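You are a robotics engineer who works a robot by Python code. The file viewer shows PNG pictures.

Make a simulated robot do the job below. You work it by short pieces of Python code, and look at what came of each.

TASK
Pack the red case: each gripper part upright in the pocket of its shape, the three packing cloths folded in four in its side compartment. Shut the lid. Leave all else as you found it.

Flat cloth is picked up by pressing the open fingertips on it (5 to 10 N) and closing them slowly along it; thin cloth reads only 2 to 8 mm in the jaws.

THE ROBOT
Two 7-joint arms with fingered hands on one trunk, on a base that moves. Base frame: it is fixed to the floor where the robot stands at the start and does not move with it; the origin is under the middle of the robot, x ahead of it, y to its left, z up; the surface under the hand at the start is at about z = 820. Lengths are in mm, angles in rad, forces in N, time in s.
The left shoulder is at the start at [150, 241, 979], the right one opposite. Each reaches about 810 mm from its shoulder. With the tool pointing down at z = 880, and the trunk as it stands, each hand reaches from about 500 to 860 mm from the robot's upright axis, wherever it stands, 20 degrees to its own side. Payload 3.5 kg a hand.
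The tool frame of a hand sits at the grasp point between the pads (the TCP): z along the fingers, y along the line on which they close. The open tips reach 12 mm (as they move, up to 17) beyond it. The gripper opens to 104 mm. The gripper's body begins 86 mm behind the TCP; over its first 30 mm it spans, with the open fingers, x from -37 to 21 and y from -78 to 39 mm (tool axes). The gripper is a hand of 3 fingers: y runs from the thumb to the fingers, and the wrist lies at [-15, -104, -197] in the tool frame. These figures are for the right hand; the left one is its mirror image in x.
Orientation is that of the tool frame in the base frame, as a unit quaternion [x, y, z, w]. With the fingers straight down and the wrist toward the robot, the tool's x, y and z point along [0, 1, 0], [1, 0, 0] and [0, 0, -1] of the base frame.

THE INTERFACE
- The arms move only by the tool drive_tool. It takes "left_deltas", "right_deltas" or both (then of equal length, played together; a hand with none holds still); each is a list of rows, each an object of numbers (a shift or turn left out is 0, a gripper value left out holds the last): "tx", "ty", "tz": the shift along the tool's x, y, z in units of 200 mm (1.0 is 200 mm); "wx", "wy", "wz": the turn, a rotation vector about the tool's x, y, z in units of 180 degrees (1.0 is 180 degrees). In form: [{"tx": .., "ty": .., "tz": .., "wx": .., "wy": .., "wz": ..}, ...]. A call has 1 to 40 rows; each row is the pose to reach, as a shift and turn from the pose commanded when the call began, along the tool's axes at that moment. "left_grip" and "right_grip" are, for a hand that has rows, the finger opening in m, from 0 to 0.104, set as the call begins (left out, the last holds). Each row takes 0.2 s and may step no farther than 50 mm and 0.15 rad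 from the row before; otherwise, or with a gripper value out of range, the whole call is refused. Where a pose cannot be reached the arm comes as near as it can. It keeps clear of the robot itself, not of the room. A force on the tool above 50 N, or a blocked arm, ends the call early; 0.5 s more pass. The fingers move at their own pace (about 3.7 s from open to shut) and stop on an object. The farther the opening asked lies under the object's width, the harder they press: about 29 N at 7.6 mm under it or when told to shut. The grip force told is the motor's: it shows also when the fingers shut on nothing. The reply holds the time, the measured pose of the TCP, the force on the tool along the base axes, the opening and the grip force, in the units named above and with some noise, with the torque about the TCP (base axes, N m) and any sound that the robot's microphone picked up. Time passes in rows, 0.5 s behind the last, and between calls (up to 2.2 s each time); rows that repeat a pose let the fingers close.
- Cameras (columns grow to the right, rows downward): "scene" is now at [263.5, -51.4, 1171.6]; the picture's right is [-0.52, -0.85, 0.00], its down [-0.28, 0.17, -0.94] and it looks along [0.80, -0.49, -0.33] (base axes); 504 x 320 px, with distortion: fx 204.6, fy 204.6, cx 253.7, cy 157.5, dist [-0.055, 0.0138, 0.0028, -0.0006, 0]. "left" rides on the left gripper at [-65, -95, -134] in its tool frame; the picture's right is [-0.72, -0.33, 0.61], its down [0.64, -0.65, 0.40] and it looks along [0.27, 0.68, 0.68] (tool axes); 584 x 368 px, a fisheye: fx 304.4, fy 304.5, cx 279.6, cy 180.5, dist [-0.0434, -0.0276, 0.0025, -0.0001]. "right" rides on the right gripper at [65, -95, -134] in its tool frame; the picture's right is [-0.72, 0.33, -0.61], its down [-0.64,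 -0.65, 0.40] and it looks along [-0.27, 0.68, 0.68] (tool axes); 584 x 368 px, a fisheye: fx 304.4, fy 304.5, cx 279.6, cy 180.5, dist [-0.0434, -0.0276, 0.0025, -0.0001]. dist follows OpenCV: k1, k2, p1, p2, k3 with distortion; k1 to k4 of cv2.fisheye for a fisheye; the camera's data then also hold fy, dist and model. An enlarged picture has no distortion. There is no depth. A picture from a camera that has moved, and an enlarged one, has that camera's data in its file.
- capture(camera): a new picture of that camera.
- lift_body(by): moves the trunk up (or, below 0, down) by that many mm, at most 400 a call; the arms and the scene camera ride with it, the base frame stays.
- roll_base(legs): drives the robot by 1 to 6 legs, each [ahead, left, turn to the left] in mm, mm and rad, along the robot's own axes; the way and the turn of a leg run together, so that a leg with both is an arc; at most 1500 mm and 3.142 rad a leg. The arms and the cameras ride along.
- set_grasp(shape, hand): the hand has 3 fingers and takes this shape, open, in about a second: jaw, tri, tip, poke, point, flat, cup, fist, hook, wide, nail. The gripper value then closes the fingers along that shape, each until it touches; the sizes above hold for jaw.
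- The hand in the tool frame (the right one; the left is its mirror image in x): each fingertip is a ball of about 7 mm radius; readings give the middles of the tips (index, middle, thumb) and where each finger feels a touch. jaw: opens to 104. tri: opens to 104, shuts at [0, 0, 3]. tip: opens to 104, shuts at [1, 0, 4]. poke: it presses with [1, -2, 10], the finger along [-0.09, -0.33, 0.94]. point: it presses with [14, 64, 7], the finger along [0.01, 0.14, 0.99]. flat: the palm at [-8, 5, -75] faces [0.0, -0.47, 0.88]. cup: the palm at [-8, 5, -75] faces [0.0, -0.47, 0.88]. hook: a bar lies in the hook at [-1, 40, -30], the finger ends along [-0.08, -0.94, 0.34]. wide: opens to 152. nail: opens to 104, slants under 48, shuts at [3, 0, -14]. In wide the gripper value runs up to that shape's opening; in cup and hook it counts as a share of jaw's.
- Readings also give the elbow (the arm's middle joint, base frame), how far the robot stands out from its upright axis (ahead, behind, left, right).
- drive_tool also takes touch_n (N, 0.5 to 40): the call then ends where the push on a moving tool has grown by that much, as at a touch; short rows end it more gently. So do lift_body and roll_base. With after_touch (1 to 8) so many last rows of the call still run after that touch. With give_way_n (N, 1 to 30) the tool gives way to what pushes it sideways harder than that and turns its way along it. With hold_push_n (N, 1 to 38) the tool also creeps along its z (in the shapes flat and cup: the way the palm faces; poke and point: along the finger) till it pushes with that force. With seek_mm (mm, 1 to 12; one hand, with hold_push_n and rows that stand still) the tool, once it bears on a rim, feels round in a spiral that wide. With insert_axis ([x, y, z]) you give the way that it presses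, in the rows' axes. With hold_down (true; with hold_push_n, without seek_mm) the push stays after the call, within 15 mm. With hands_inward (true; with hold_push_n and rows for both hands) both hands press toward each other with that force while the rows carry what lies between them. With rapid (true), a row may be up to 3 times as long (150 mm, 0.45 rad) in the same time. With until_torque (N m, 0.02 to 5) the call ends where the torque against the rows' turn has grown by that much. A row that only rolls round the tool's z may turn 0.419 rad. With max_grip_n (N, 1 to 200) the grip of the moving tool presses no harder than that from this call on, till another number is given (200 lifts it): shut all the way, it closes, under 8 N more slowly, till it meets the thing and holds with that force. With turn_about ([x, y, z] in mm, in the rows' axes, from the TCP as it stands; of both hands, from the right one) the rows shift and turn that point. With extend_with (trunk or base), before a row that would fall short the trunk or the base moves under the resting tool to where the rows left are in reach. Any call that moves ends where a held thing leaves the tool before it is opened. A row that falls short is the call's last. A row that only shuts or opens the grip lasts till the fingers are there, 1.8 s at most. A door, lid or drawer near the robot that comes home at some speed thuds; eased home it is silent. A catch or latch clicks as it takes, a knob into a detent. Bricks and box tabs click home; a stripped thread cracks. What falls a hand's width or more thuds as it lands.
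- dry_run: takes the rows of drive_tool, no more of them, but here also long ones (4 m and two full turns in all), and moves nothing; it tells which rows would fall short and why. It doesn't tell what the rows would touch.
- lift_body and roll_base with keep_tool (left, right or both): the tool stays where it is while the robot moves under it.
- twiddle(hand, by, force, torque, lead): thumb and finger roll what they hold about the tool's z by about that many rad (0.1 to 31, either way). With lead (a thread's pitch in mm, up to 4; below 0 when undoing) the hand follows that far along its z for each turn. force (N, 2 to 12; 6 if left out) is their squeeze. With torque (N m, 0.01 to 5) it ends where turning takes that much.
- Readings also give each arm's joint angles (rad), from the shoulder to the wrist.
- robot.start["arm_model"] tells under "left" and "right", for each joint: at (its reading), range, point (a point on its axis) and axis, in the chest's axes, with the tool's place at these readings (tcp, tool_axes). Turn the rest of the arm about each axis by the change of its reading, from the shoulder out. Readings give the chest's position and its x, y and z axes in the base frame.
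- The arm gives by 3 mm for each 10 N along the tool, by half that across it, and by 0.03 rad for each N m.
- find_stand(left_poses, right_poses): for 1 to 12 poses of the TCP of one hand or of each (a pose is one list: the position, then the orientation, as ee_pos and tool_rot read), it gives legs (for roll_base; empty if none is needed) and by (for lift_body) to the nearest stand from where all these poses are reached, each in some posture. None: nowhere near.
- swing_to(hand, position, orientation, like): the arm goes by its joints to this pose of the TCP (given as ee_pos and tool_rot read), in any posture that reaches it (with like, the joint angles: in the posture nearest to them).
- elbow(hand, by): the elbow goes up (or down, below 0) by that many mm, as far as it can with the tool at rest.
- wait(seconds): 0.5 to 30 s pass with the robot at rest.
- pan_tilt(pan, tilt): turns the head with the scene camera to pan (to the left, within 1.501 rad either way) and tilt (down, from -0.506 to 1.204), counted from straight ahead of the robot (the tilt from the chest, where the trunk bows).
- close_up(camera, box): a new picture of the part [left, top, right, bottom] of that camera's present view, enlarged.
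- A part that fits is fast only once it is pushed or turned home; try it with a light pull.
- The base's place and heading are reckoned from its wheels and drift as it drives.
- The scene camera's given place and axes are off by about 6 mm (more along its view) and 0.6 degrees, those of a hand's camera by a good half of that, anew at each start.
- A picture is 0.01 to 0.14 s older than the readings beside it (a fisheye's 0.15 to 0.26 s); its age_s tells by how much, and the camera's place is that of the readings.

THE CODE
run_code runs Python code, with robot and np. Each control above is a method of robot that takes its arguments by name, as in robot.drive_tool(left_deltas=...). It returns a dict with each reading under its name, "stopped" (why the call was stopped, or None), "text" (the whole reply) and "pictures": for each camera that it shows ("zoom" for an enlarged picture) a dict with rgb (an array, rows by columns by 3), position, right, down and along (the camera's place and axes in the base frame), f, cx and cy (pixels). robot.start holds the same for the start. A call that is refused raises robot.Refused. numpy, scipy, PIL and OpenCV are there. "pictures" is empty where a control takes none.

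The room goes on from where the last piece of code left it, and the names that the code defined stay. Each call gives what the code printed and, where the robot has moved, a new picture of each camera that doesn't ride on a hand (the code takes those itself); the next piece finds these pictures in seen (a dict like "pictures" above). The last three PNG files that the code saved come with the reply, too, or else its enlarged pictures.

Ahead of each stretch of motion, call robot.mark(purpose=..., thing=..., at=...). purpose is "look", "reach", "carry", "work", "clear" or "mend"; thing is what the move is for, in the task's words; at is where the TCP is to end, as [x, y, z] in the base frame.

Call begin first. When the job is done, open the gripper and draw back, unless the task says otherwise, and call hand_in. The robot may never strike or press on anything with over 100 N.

Request:
begin()

```text
The code runs in /workdir/runs/start0.
time: 0.0
left_ee_pos: [538.5, 123.8, 1128.7]
left_tool_rot: [0.707, 0.707, 0.0, 0.0]
left_wrist_force: [0.0, 0.0, 0.0]
left_ft_torque: [0.0, 0.0, 0.0]
left_finger_gap: 103.7
left_finger_force: 0.0
left_shape: jaw
left_fingertips: [[-5.9, 57.6, 2.7], [10.5, 59.6, 4.1], [-0.2, -59.2, 1.3]]
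left_joint angles: [2.705, 0.494, -1.386, 1.522, 1.663, -1.813, 1.049]
left_elbow: [349.0, 358.0, 1175.0]
right_ee_pos: [479.2, -307.0, 1168.1]
right_tool_rot: [0.707, 0.707, 0.0, 0.0]
right_wrist_force: [0.0, 0.0, 0.0]
right_ft_torque: [0.0, 0.0, 0.0]
right_finger_gap: 103.7
right_finger_force: 0.0
right_shape: jaw
right_fingertips: [[6.3, 57.8, 2.2], [-11.3, 59.4, 4.3], [0.2, -59.1, 2.2]]
right_joint angles: [2.806, 0.904, -1.3, 1.552, -1.433, 2.011, -2.445]
right_elbow: [280.1, -461.0, 1141.0]
trunk travel left (down, up): [-80.0, 674.0]
robot x, y, heading: [0.1, 0.6, 0.003]
stands out: [610.0, 240.0, 430.0, 530.0]
chest position: [131.6, -0.0, 985.9]
chest axes: [[0.9308, 0.0, -0.3655], [0.0, 1.0, 0.0], [0.3655, 0.0, 0.9308]]
head pan, tilt: [-0.548, 0.34]
at 0 s; pictures: scene
```

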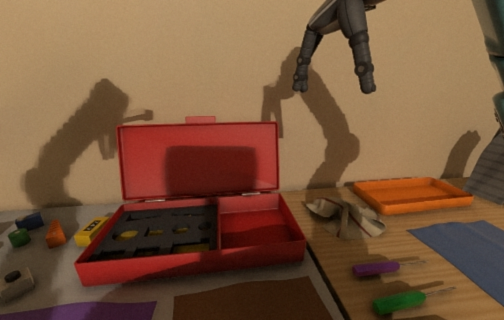

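```python
import json
print(robot.start.keys())
print(robot.start['arm_model'])
from PIL import Image
def save(p,name,scale=1):
    im=Image.fromarray(np.asarray(p['rgb']).astype(np.uint8))
    if scale!=1: im=im.resize((int(im.width*scale),int(im.height*scale)),Image.LANCZOS)
    im.save(name)
for c in ['scene','left','right']:
    r=robot.capture(camera=c)
    p=r['pictures'][c]
    print({k:v for k,v in p.items() if k!='rgb'})
    save(p,c+'.png',2)
```

```text
dict_keys(['stopped', 'text', 'time', 'left_ee_pos', 'left_tool_rot', 'left_wrist_force', 'left_ft_torque', 'left_finger_gap', 'left_finger_force', 'left_shape', 'left_fingertips', 'left_joint angles', 'left_elbow', 'right_ee_pos', 'right_tool_rot', 'right_wrist_force', 'right_ft_torque', 'right_finger_gap', 'right_finger_force', 'right_shape', 'right_fingertips', 'right_joint angles', 'right_elbow', 'trunk travel left (down, up)', 'robot x, y, heading', 'stands out', 'chest position', 'chest axes', 'head pan, tilt', 'pictures', 'arm_model'])
{'left': {'at': [2.70509, 0.4934, -1.38614, 1.52228, 1.66278, -1.81305, 1.04947], 'range': [[-1.15192, 2.96706], [-0.40143, 2.56563], [-2.56563, 2.56563], [0.03491, 2.51327], [-2.86234, 2.86234], [-2.00713, 2.00713], [-3.00197, 3.00197]], 'point': [[20.0, 173.5, 0.0], [20.0, 240.5, 0.0], [53.7, 283.4, 72.2], [133.2, 358.5, 255.1], [148.1, 298.3, 325.2], [157.3, 138.9, 427.0], [204.1, 138.9, 398.2]], 'axis': [[0.0, -1.0, 0.0], [-0.9063, 0.0, 0.4227], [-0.3723, -0.4736, -0.7982], [0.9276, -0.1618, -0.3367], [-0.0484, 0.8418, -0.5376], [-0.454, -0.498, -0.7388], [-0.8521, 0.0003, 0.5234]], 'slides': [False, False, False, False, False, False, False], 'tcp': [326.6, 123.7, 281.5], 'tool_axes': [[0.0003, 1.0, -0.0001], [0.9308, -0.0002, 0.3655], [0.3655, -0.0003, -0.9308]]}, 'right':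 {'at': [2.80579, 0.90495, -1.30044, 1.55107, -1.43361, 2.00992, -2.44556], 'range': [[-1.15192, 2.96706], [-0.40143, 2.56563], [-2.56563, 2.56563], [0.03491, 2.51327], [-2.86234, 2.86234], [-2.00713, 2.00713], [-3.00197, 3.00197]], 'point': [[20.0, -173.5, 0.0], [20.0, -240.5, 0.0], [38.4, -311.7, 52.8], [81.3, -460.6, 199.0], [87.3, -431.9, 287.9], [87.7, -322.1, 442.1], [134.5, -322.1, 413.3]], 'axis': [[0.0, -1.0, 0.0], [0.9441, 0.0, -0.3296], [0.2036, -0.7864, 0.5832], [-0.9791, -0.1649, 0.1194], [0.0017, 0.5797, 0.8149], [-0.3356, 0.7679, -0.5456], [0.8519, 0.0002, -0.5238]], 'slides': [False, False, False, False, False, False, False], 'tcp': [256.9, -307.0, 296.6], 'tool_axes': [[0.0003, 1.0, 0.0008], [0.931, -0.0005, 0.3651], [0.3651, 0.0006, -0.931]]}}
{'position': array([ 263.5,  -51.4, 1171.6]), 'right': array([-0.5205, -0.8538,  0.    ]), 'down': array([-0.2848,  0.1736, -0.9427]), 'along': array([ 0.8049, -0.4907, -0.3336]), 'f': 204.6, 'cx': 253.7, 'cy': 157.5, 'fy': 204.6, 'dist': array([-0.055 ,  0.0138,  0.0028, -0.0006,  0.    ]), 'model': 'radial', 'age_s': 0.033}
{'position': array([ 442.7,   59.4, 1263.4]), 'right': array([-0.3248, -0.7195, -0.6138]), 'down': array([-0.652 ,  0.6405, -0.4058]), 'along': array([ 0.6852,  0.2683, -0.6772]), 'f': 304.4, 'cx': 279.6, 'cy': 180.5, 'fy': 304.5, 'dist': array([-0.0434, -0.0276,  0.0025, -0.0001]), 'model': 'fisheye', 'age_s': 0.209}
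{'position': array([ 384.3, -241.7, 1301.8]), 'right': array([ 0.3251, -0.7195,  0.6138]), 'down': array([-0.6521, -0.6406, -0.4055]), 'along': array([ 0.6849, -0.2684, -0.6775]), 'f': 304.4, 'cx': 279.6, 'cy': 180.5, 'fy': 304.5, 'dist': array([-0.0434, -0.0276,  0.0025, -0.0001]), 'model': 'fisheye', 'age_s': 0.206}
at 0 s; pictures: scene.png, left.png, right.png
```

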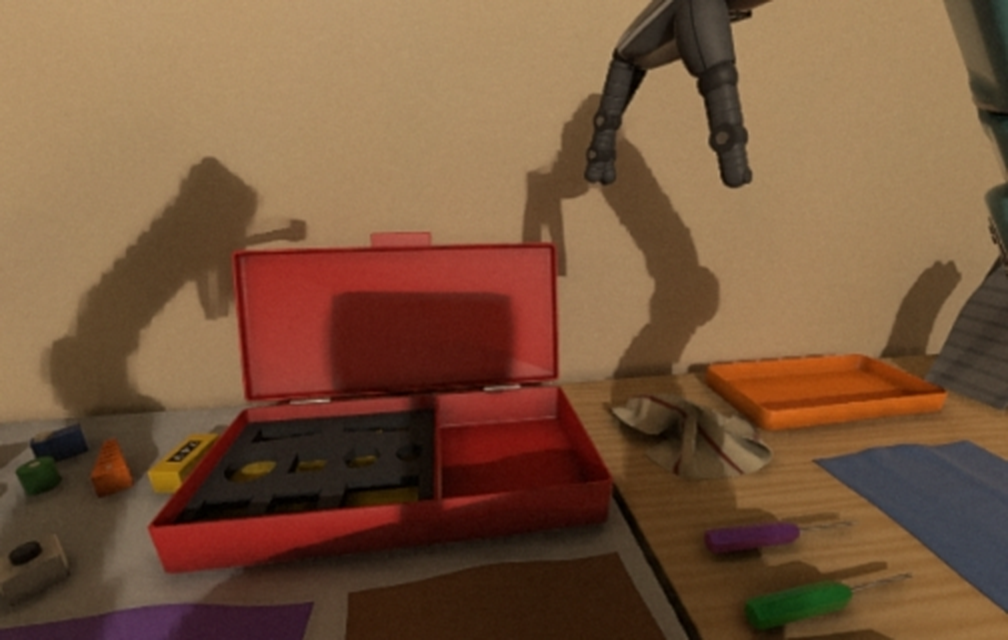

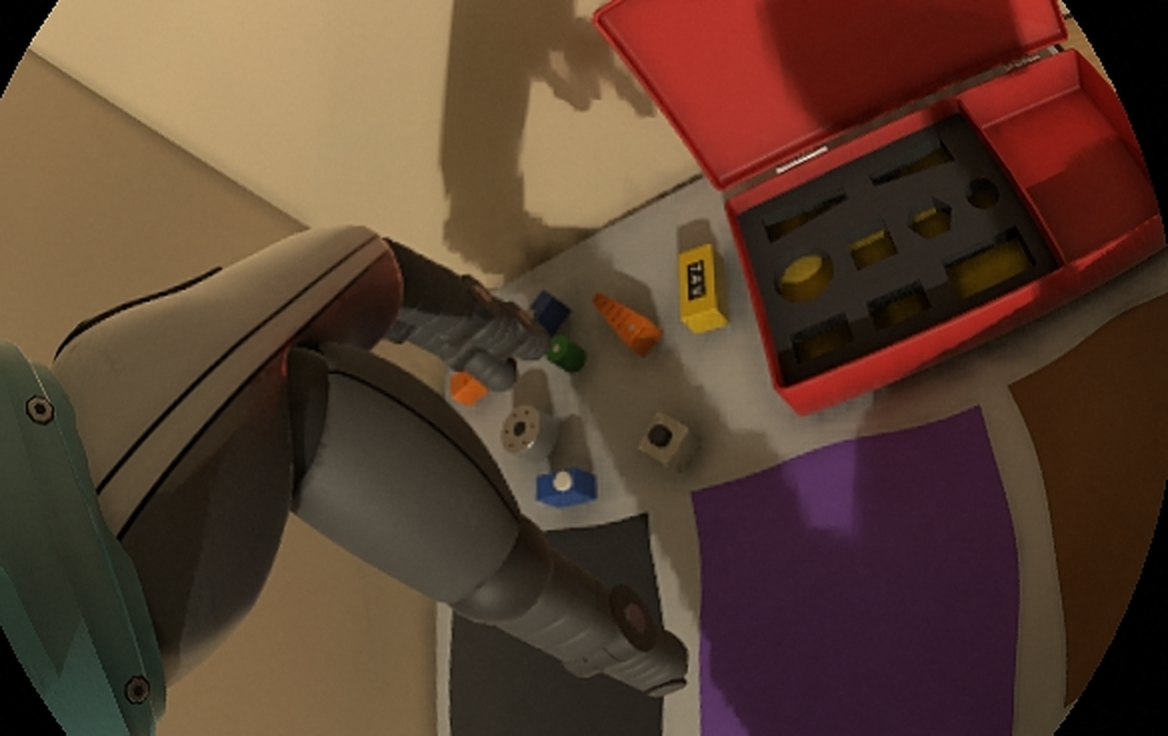

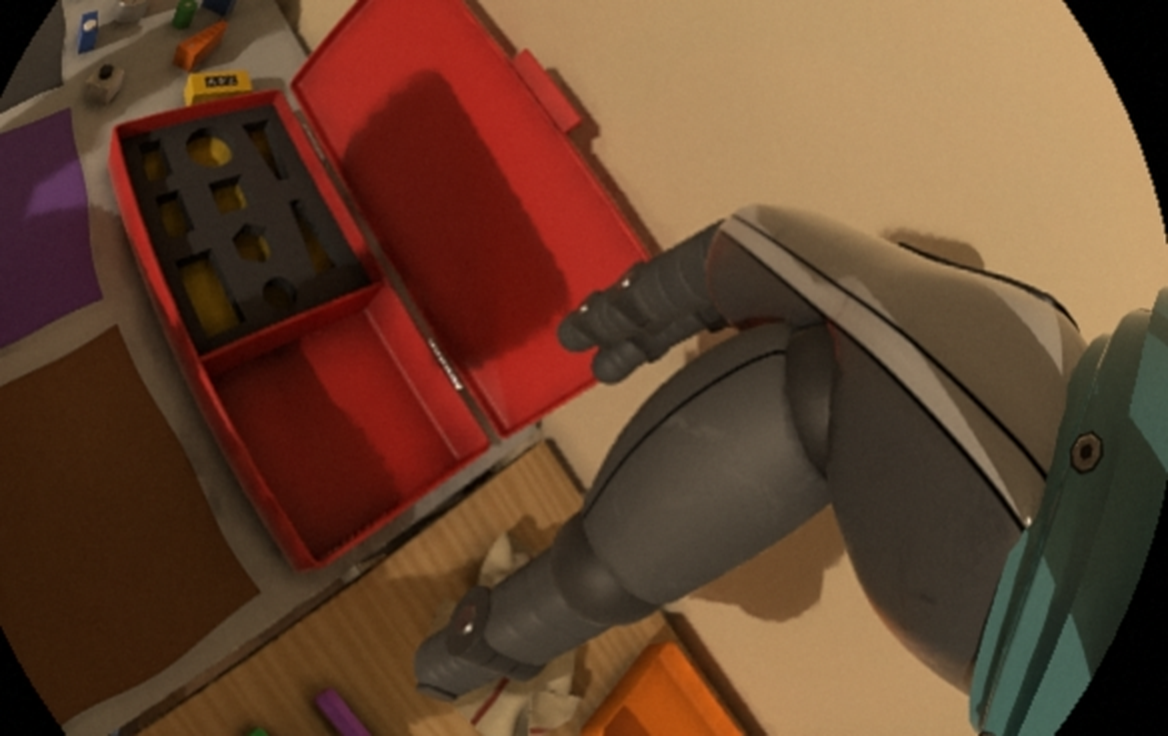

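```python
import cv2
from scipy.spatial.transform import Rotation as Rot
def Kof(p): return np.array([[p['f'],0,p['cx']],[0,p.get('fy',p['f']),p['cy']],[0,0,1.]])
def Rof(p):
    R=np.array([p['right'],p['down'],p['along']],float)
    u,s,vt=np.linalg.svd(R); return u@vt
def proj(p,P):
    P=np.asarray(P,float); sh=P.shape[:-1]
    X=(P.reshape(-1,3)-p['position'])@Rof(p).T
    d=p.get('dist'); m=p.get('model')
    if m=='fisheye':
        r=np.hypot(X[:,0],X[:,1])+1e-12; th=np.arctan2(r,X[:,2])
        td=th*(1+d[0]*th**2+d[1]*th**4+d[2]*th**6+d[3]*th**8)
        x=X[:,0]/r*td; y=X[:,1]/r*td
        bad=th>1.35
    else:
        z=np.maximum(X[:,2],1e-6); x=X[:,0]/z; y=X[:,1]/z; bad=X[:,2]<=1
        if d is not None and m=='radial':
            r2=x*x+y*y; bad|=r2>4; r2=np.minimum(r2,10)
            k=1+d[0]*r2+d[1]*r2*r2+d[4]*r2**3
            x,y=x*k+2*d[2]*x*y+d[3]*(r2+2*x*x), y*k+d[2]*(r2+2*y*y)+2*d[3]*x*y
    uv=np.stack([p['f']*x+p['cx'],p.get('fy',p['f'])*y+p['cy']],-1); uv[bad]=-1e4
    return uv.reshape(sh+(2,))
def ray(p,uv):
    uv=np.asarray(uv,float).reshape(-1,1,2); m=p.get('model'); d=p.get('dist')
    if m=='fisheye': n=cv2.fisheye.undistortPoints(uv,Kof(p),np.array(d,float)).reshape(-1,2)
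    elif m=='radial': n=cv2.undistortPointsIter(uv,Kof(p),np.array(d,float),None,None,(3,50,1e-9)).reshape(-1,2)
    else: n=(uv.reshape(-1,2)-[p['cx'],p['cy']])/[p['f'],p.get('fy',p['f'])]
    v=np.c_[n,np.ones(len(n))]@Rof(p); return v/np.linalg.norm(v,axis=1,keepdims=True)
def onz(p,uv,z):
    v=ray(p,uv); t=(z-p['position'][2])/v[:,2]; return p['position']+v*t[:,None]
def tri(obs):
    A=np.zeros((3,3));b=np.zeros(3);L=[]
    for p,uv in obs:
        v=ray(p,uv)[0]; M=np.eye(3)-np.outer(v,v); A+=M; b+=M@p['position']; L.append((M,p['position']))
    X=np.linalg.solve(A,b); return X,[round(float(np.linalg.norm(M@(X-c))),1) for M,c in L]
def ortho(p,x0,x1,y0,y1,z,s=2.0,grid=50,name=None,gain=1.0):
    # picture: up = +x, left = +y
    H=int((x1-x0)*s);W=int((y1-y0)*s)
    xs=x1-(np.arange(H)+.5)/s; ys=y1-(np.arange(W)+.5)/s
    P=np.stack(np.broadcast_arrays(xs[:,None],ys[None,:],z),-1).astype(float)
    uv=proj(p,P).astype(np.float32)
    im=cv2.remap(np.asarray(p['rgb']).astype(np.uint8),uv[...,0],uv[...,1],cv2.INTER_CUBIC)
    if gain!=1: im=(255*(im/255.)**(1/gain)).astype(np.uint8)
    im=np.ascontiguousarray(im)
    if grid:
        ov=im.copy()
        for x in np.arange(np.ceil(x0/grid)*grid,x1,grid):
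            r=int((x1-x)*s); cv2.line(ov,(0,r),(W,r),(0,255,255),1)
        for y in np.arange(np.ceil(y0/grid)*grid,y1,grid):
            c=int((y1-y)*s); cv2.line(ov,(c,0),(c,H),(0,255,255),1)
        im=cv2.addWeighted(ov,.3,im,.7,0)
        for x in np.arange(np.ceil(x0/grid)*grid,x1,grid):
            cv2.putText(im,str(int(x)),(2,int((x1-x)*s)-2),0,.4,(255,255,255),1)
        for y in np.arange(np.ceil(y0/grid)*grid,y1,grid):
            cv2.putText(im,str(int(y)),(int((y1-y)*s)+2,12),0,.4,(255,255,255),1)
    if name: Image.fromarray(im).save(name)
    return im
def cap(c): return robot.capture(camera=c)['pictures'][c]
def zoom(c,box): return robot.close_up(camera=c,box=[int(b) for b in box])['pictures']['zoom']
S0=cap('scene');L0=cap('left');R0=cap('right')
robot.mark(purpose='look',thing='gripper parts and packing cloths',at=[538,124,1129])
r=robot.pan_tilt(pan=0.1,tilt=0.85)
print(r['text'])
S1=cap('scene'); save(S1,'s1.png',2.5)
print({k:v for k,v in S1.items() if k!='rgb'})
```

```text
time: 1.4
left_ee_pos: [538.5, 123.7, 1128.7]
left_tool_rot: [0.707, 0.707, 0.0, 0.0]
left_wrist_force: [0.0, 0.0, 0.1]
left_ft_torque: [0.0, 0.0, 0.0]
left_finger_gap: 103.7
left_finger_force: 0.0
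left_shape: jaw
left_fingertips: [[-5.9, 57.6, 2.7], [10.5, 59.6, 4.1], [-0.2, -59.2, 1.3]]
left_joint angles: [2.705, 0.494, -1.386, 1.522, 1.663, -1.813, 1.049]
left_elbow: [349.0, 358.0, 1175.0]
right_ee_pos: [479.2, -307.0, 1168.1]
right_tool_rot: [0.707, 0.707, 0.0, 0.0]
right_wrist_force: [0.0, 0.1, 0.1]
right_ft_torque: [-0.01, 0.0, 0.0]
right_finger_gap: 103.7
right_finger_force: 0.1
right_shape: jaw
right_fingertips: [[6.3, 57.8, 2.2], [-11.3, 59.4, 4.3], [0.2, -59.1, 2.2]]
right_joint angles: [2.806, 0.906, -1.3, 1.552, -1.433, 2.011, -2.445]
right_elbow: [280.1, -461.0, 1141.0]
trunk travel left (down, up): [-80.0, 674.0]
robot x, y, heading: [0.1, 0.6, 0.003]
stands out: [610.0, 240.0, 430.0, 530.0]
chest position: [131.6, -0.0, 985.9]
chest axes: [[0.9308, 0.0, -0.3655], [0.0, 1.0, 0.0], [0.3655, 0.0, 0.9308]]
head pan, tilt: [0.099, 0.848]
{'position': array([ 260.9,    8.1, 1124.6]), 'right': array([ 0.0997, -0.995 ,  0.    ]), 'down': array([-0.7469, -0.0748, -0.6607]), 'along': array([ 0.6575,  0.0658, -0.7506]), 'f': 204.6, 'cx': 253.7, 'cy': 157.5, 'fy': 204.6, 'dist': array([-0.055 ,  0.0138,  0.0028, -0.0006,  0.    ]), 'model': 'radial', 'age_s': 0.024}
at 1 s; pictures: scene, s1.png
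```

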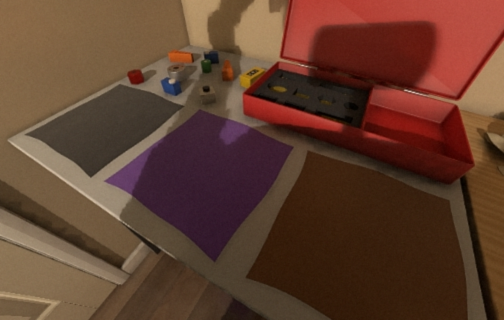

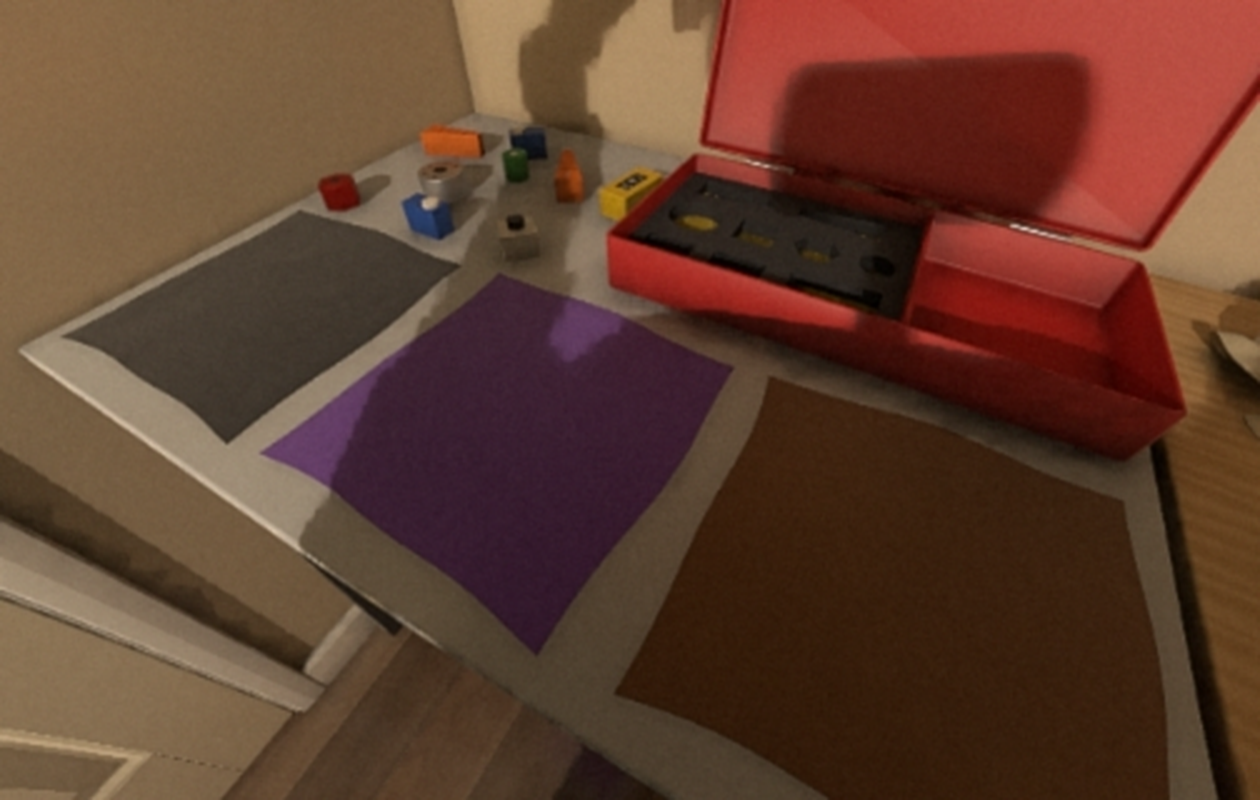

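```python
ortho(S1,100,1050,-500,750,820,s=1.0,name='o1.png',gain=1.4)
ortho(L0,100,1050,-500,750,820,s=1.0,name='o2.png',gain=1.4)
ortho(R0,100,1050,-750,500,820,s=1.0,name='o3.png',gain=1.4)
```

```text
at 1 s; pictures: o1.png, o2.png, o3.png
```

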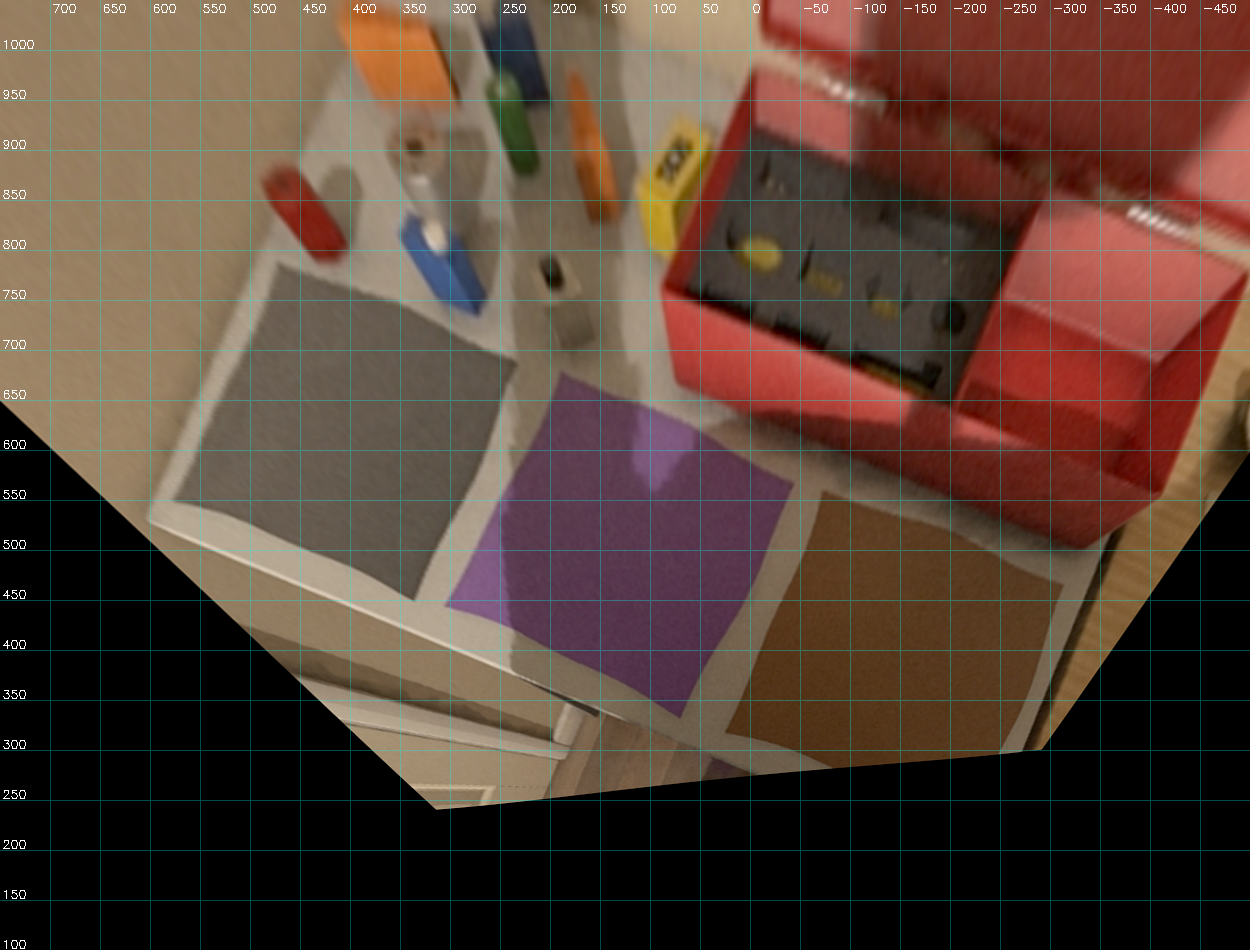

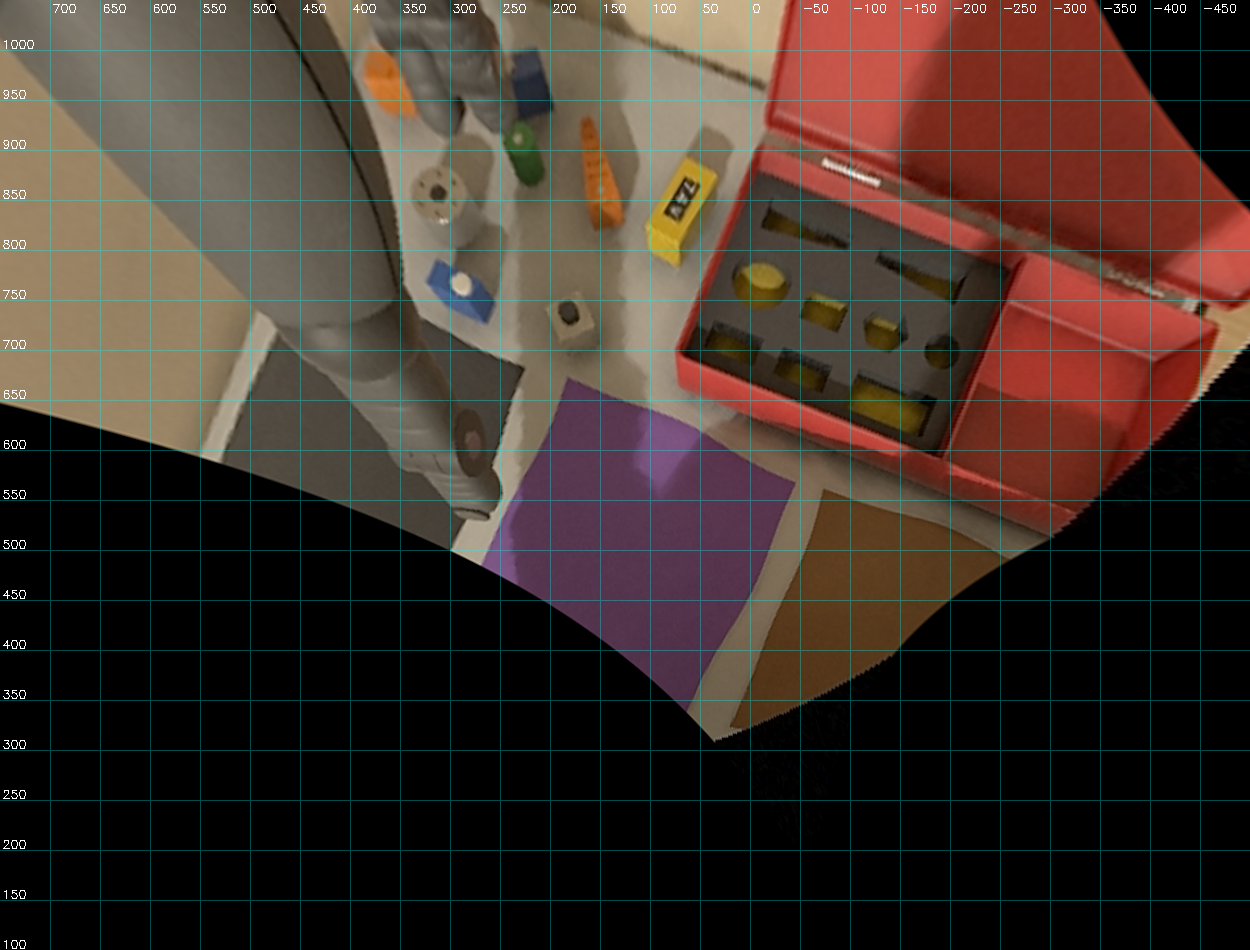

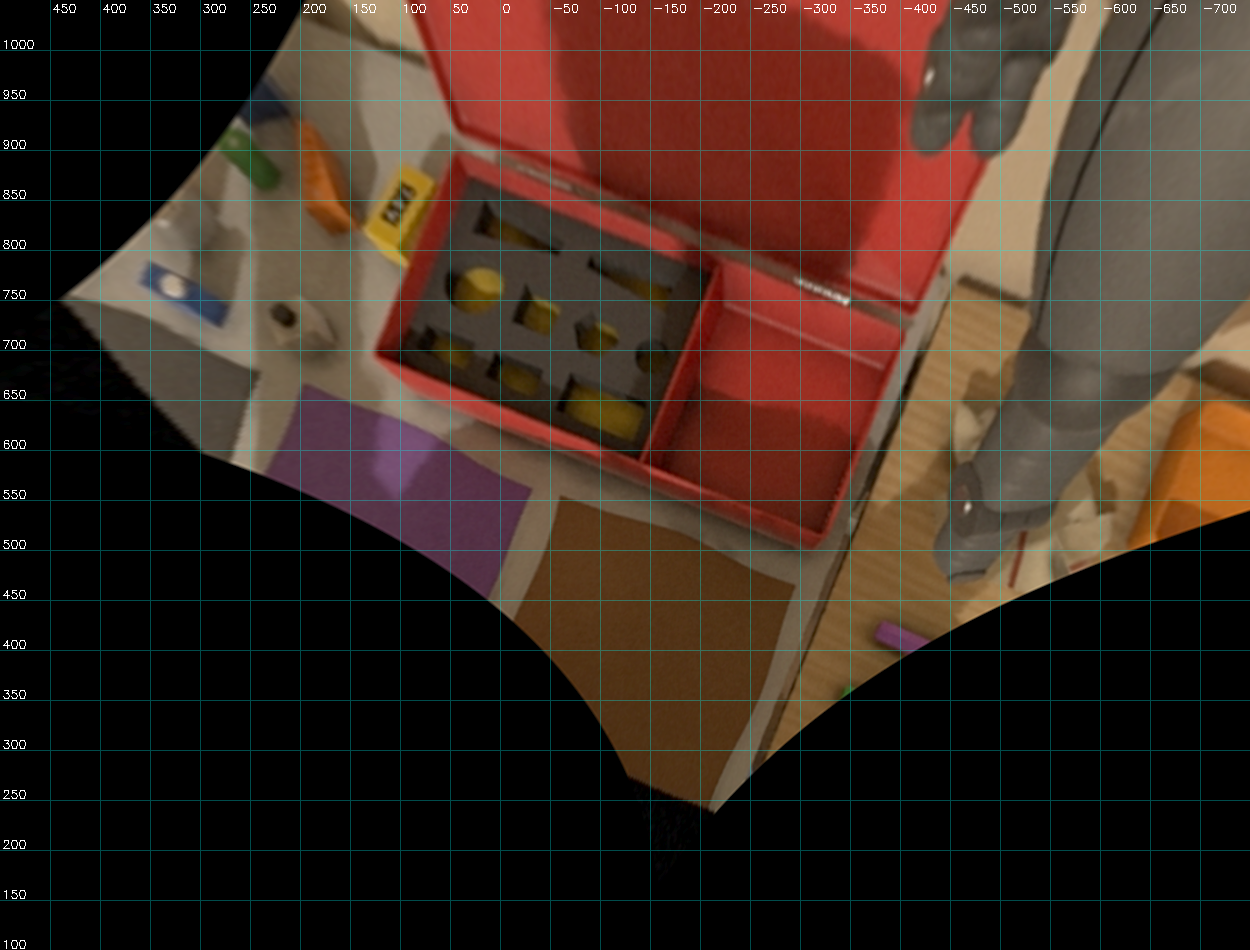

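```python
Z1=zoom('scene',[118,40,208,110]); Z2=zoom('scene',[185,40,275,110]); Z3=zoom('left',[360,45,540,205])
for z in (Z1,Z2,Z3): print({k:v for k,v in z.items() if k!='rgb'}, z['rgb'].shape)
```

```text
{'position': array([ 260.9,    8.1, 1124.6]), 'right': array([ 0.0997, -0.995 ,  0.    ]), 'down': array([-0.7469, -0.0748, -0.6607]), 'along': array([ 0.6575,  0.0658, -0.7506]), 'f': 872.1, 'cx': 650.5, 'cy': 522.9, 'age_s': 0.024} (319, 504, 3)
{'position': array([ 260.9,    8.1, 1124.6]), 'right': array([ 0.0997, -0.995 ,  0.    ]), 'down': array([-0.7469, -0.0748, -0.6607]), 'along': array([ 0.6575,  0.0658, -0.7506]), 'f': 893.6, 'cx': 358.1, 'cy': 527.6, 'age_s': 0.024} (319, 504, 3)
{'position': array([ 442.7,   59.4, 1263.4]), 'right': array([-0.3248, -0.7195, -0.6138]), 'down': array([-0.652 ,  0.6405, -0.4058]), 'along': array([ 0.6852,  0.2683, -0.6772]), 'f': 464.7, 'cx': -126.7, 'cy': 448.8, 'age_s': 0.201} (584, 584, 3)
at 1 s; pictures: 011_zoom.png, 012_zoom.png, 013_zoom.png
```

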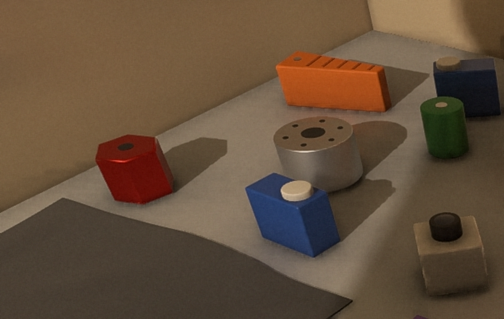

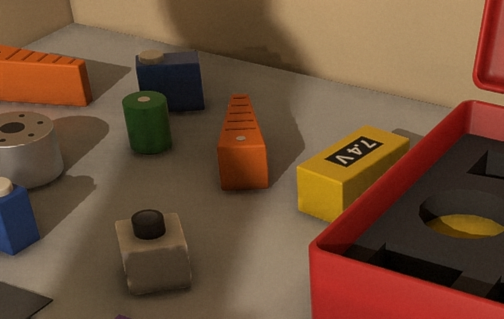

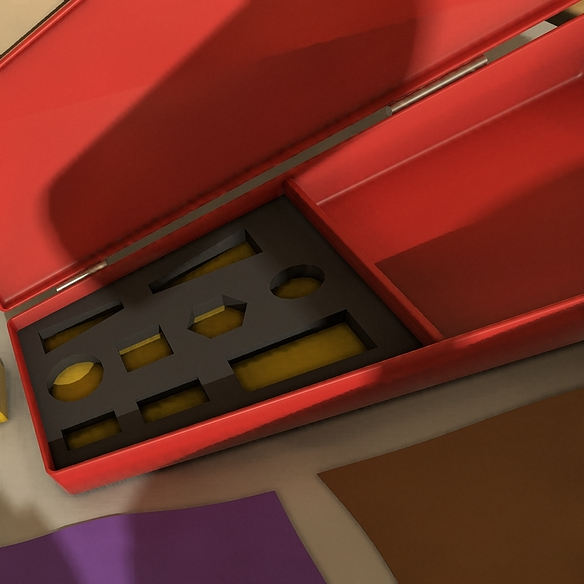

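```python
import time, os
def hires(c,box=None,k=4,tile=None):
    p=cap(c); H,W=p['rgb'].shape[:2]
    if box is None: box=[0,0,W,H]
    box=[int(max(0,box[0])),int(max(0,box[1])),int(min(W,box[2])),int(min(H,box[3]))]
    big=cv2.resize(np.asarray(p['rgb']).astype(np.uint8),None,fx=k,fy=k,interpolation=cv2.INTER_CUBIC)
    q=dict(p); q['f']=p['f']*k; q['fy']=p['fy']*k; q['cx']=(p['cx']+.5)*k-.5; q['cy']=(p['cy']+.5)*k-.5
    tw,th=tile or (W/k*0.8,H/k*0.8)
    nx=int(np.ceil((box[2]-box[0])/tw)); ny=int(np.ceil((box[3]-box[1])/th))
    xs=np.linspace(box[0],box[2],nx+1).round().astype(int); ys=np.linspace(box[1],box[3],ny+1).round().astype(int)
    q['zooms']=[]
    for i in range(nx):
        for j in range(ny):
            b=[max(0,xs[i]-3),max(0,ys[j]-3),min(W,xs[i+1]+3),min(H,ys[j+1]+3)]
            try: z=zoom(c,b)
            except Exception as e: print('zoom',b,str(e)[:80]); continue
            q['zooms'].append(z)
            U,V=np.meshgrid(np.arange(xs[i]*k,xs[i+1]*k),np.arange(ys[j]*k,ys[j+1]*k))
            v=ray(q,np.stack([U,V],-1).reshape(-1,2))@Rof(q).T
            uv=(v[:,:2]/np.maximum(v[:,2:],1e-3)*z['f']+[z['cx'],z['cy']]).reshape(U.shape+(2,)).astype(np.float32)
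            zi=np.asarray(z['rgb']).astype(np.uint8)
            t=cv2.remap(zi,uv[...,0],uv[...,1],cv2.INTER_CUBIC,borderMode=cv2.BORDER_REPLICATE)
            ok=(uv[...,0]>=0)&(uv[...,0]<=zi.shape[1]-1)&(uv[...,1]>=0)&(uv[...,1]<=zi.shape[0]-1)
            big[ys[j]*k:ys[j+1]*k,xs[i]*k:xs[i+1]*k][ok]=t[ok]
    q['rgb']=big
    return q
t=time.time()
HL0=hires('left',[200,60,560,340],k=5)
print(time.time()-t,len(HL0['zooms']))
def crop(p,box,name,scale=1,gain=1.3,grid=None):
    b=[int(v) for v in box]
    im=np.asarray(p['rgb'])[max(0,b[1]):b[3],max(0,b[0]):b[2]].astype(np.uint8)
    im=(255*(im/255.)**(1/gain)).astype(np.uint8)
    im=cv2.resize(im,None,fx=scale,fy=scale,interpolation=cv2.INTER_CUBIC)
    if grid:
        for u in range(-(-b[0]//grid)*grid,b[2],grid):
            c=int((u-b[0]+.5)*scale); cv2.line(im,(c,0),(c,8),(0,255,255),1); cv2.putText(im,str(u),(c+2,18),0,.4,(0,255,255),1)
        for v in range(-(-b[1]//grid)*grid,b[3],grid):
            c=int((v-b[1]+.5)*scale); cv2.line(im,(0,c),(8,c),(0,255,255),1); cv2.putText(im,str(v),(10,c+4),0,.4,(0,255,255),1)
    if name: Image.fromarray(im).save(name)
    return im
crop(HL0,[1000,200,2800,1400],'a.png',0.85,grid=100)
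```

```text
15.115748882293701 20
at 1 s; pictures: a.png
```

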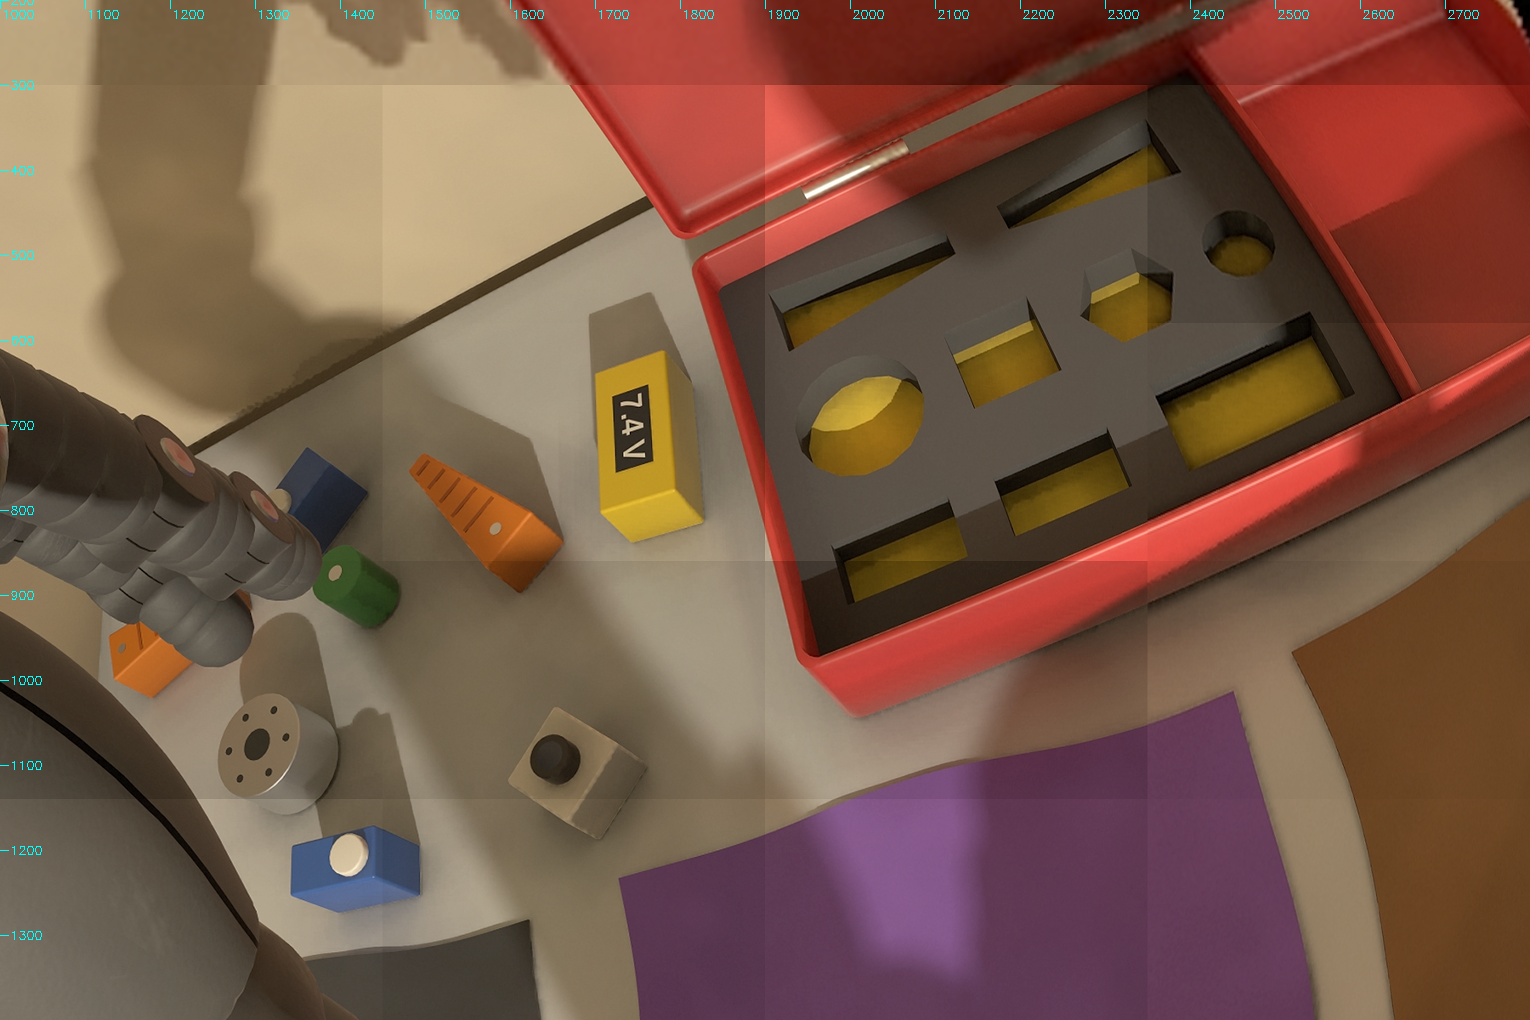

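```python
HR0=hires('right',[20,0,300,300],k=5)
HS1=hires('scene',[0,0,504,320],k=5)
crop(HR0,[100,0,1500,1500],'a.png',0.9,grid=100)
crop(HS1,[550,150,1450,600],'b.png',1.7,grid=50)
crop(HS1,[1150,250,2450,1000],'c.png',1.2,grid=100)
```

```text
at 1 s; pictures: a.png, b.png, c.png
```

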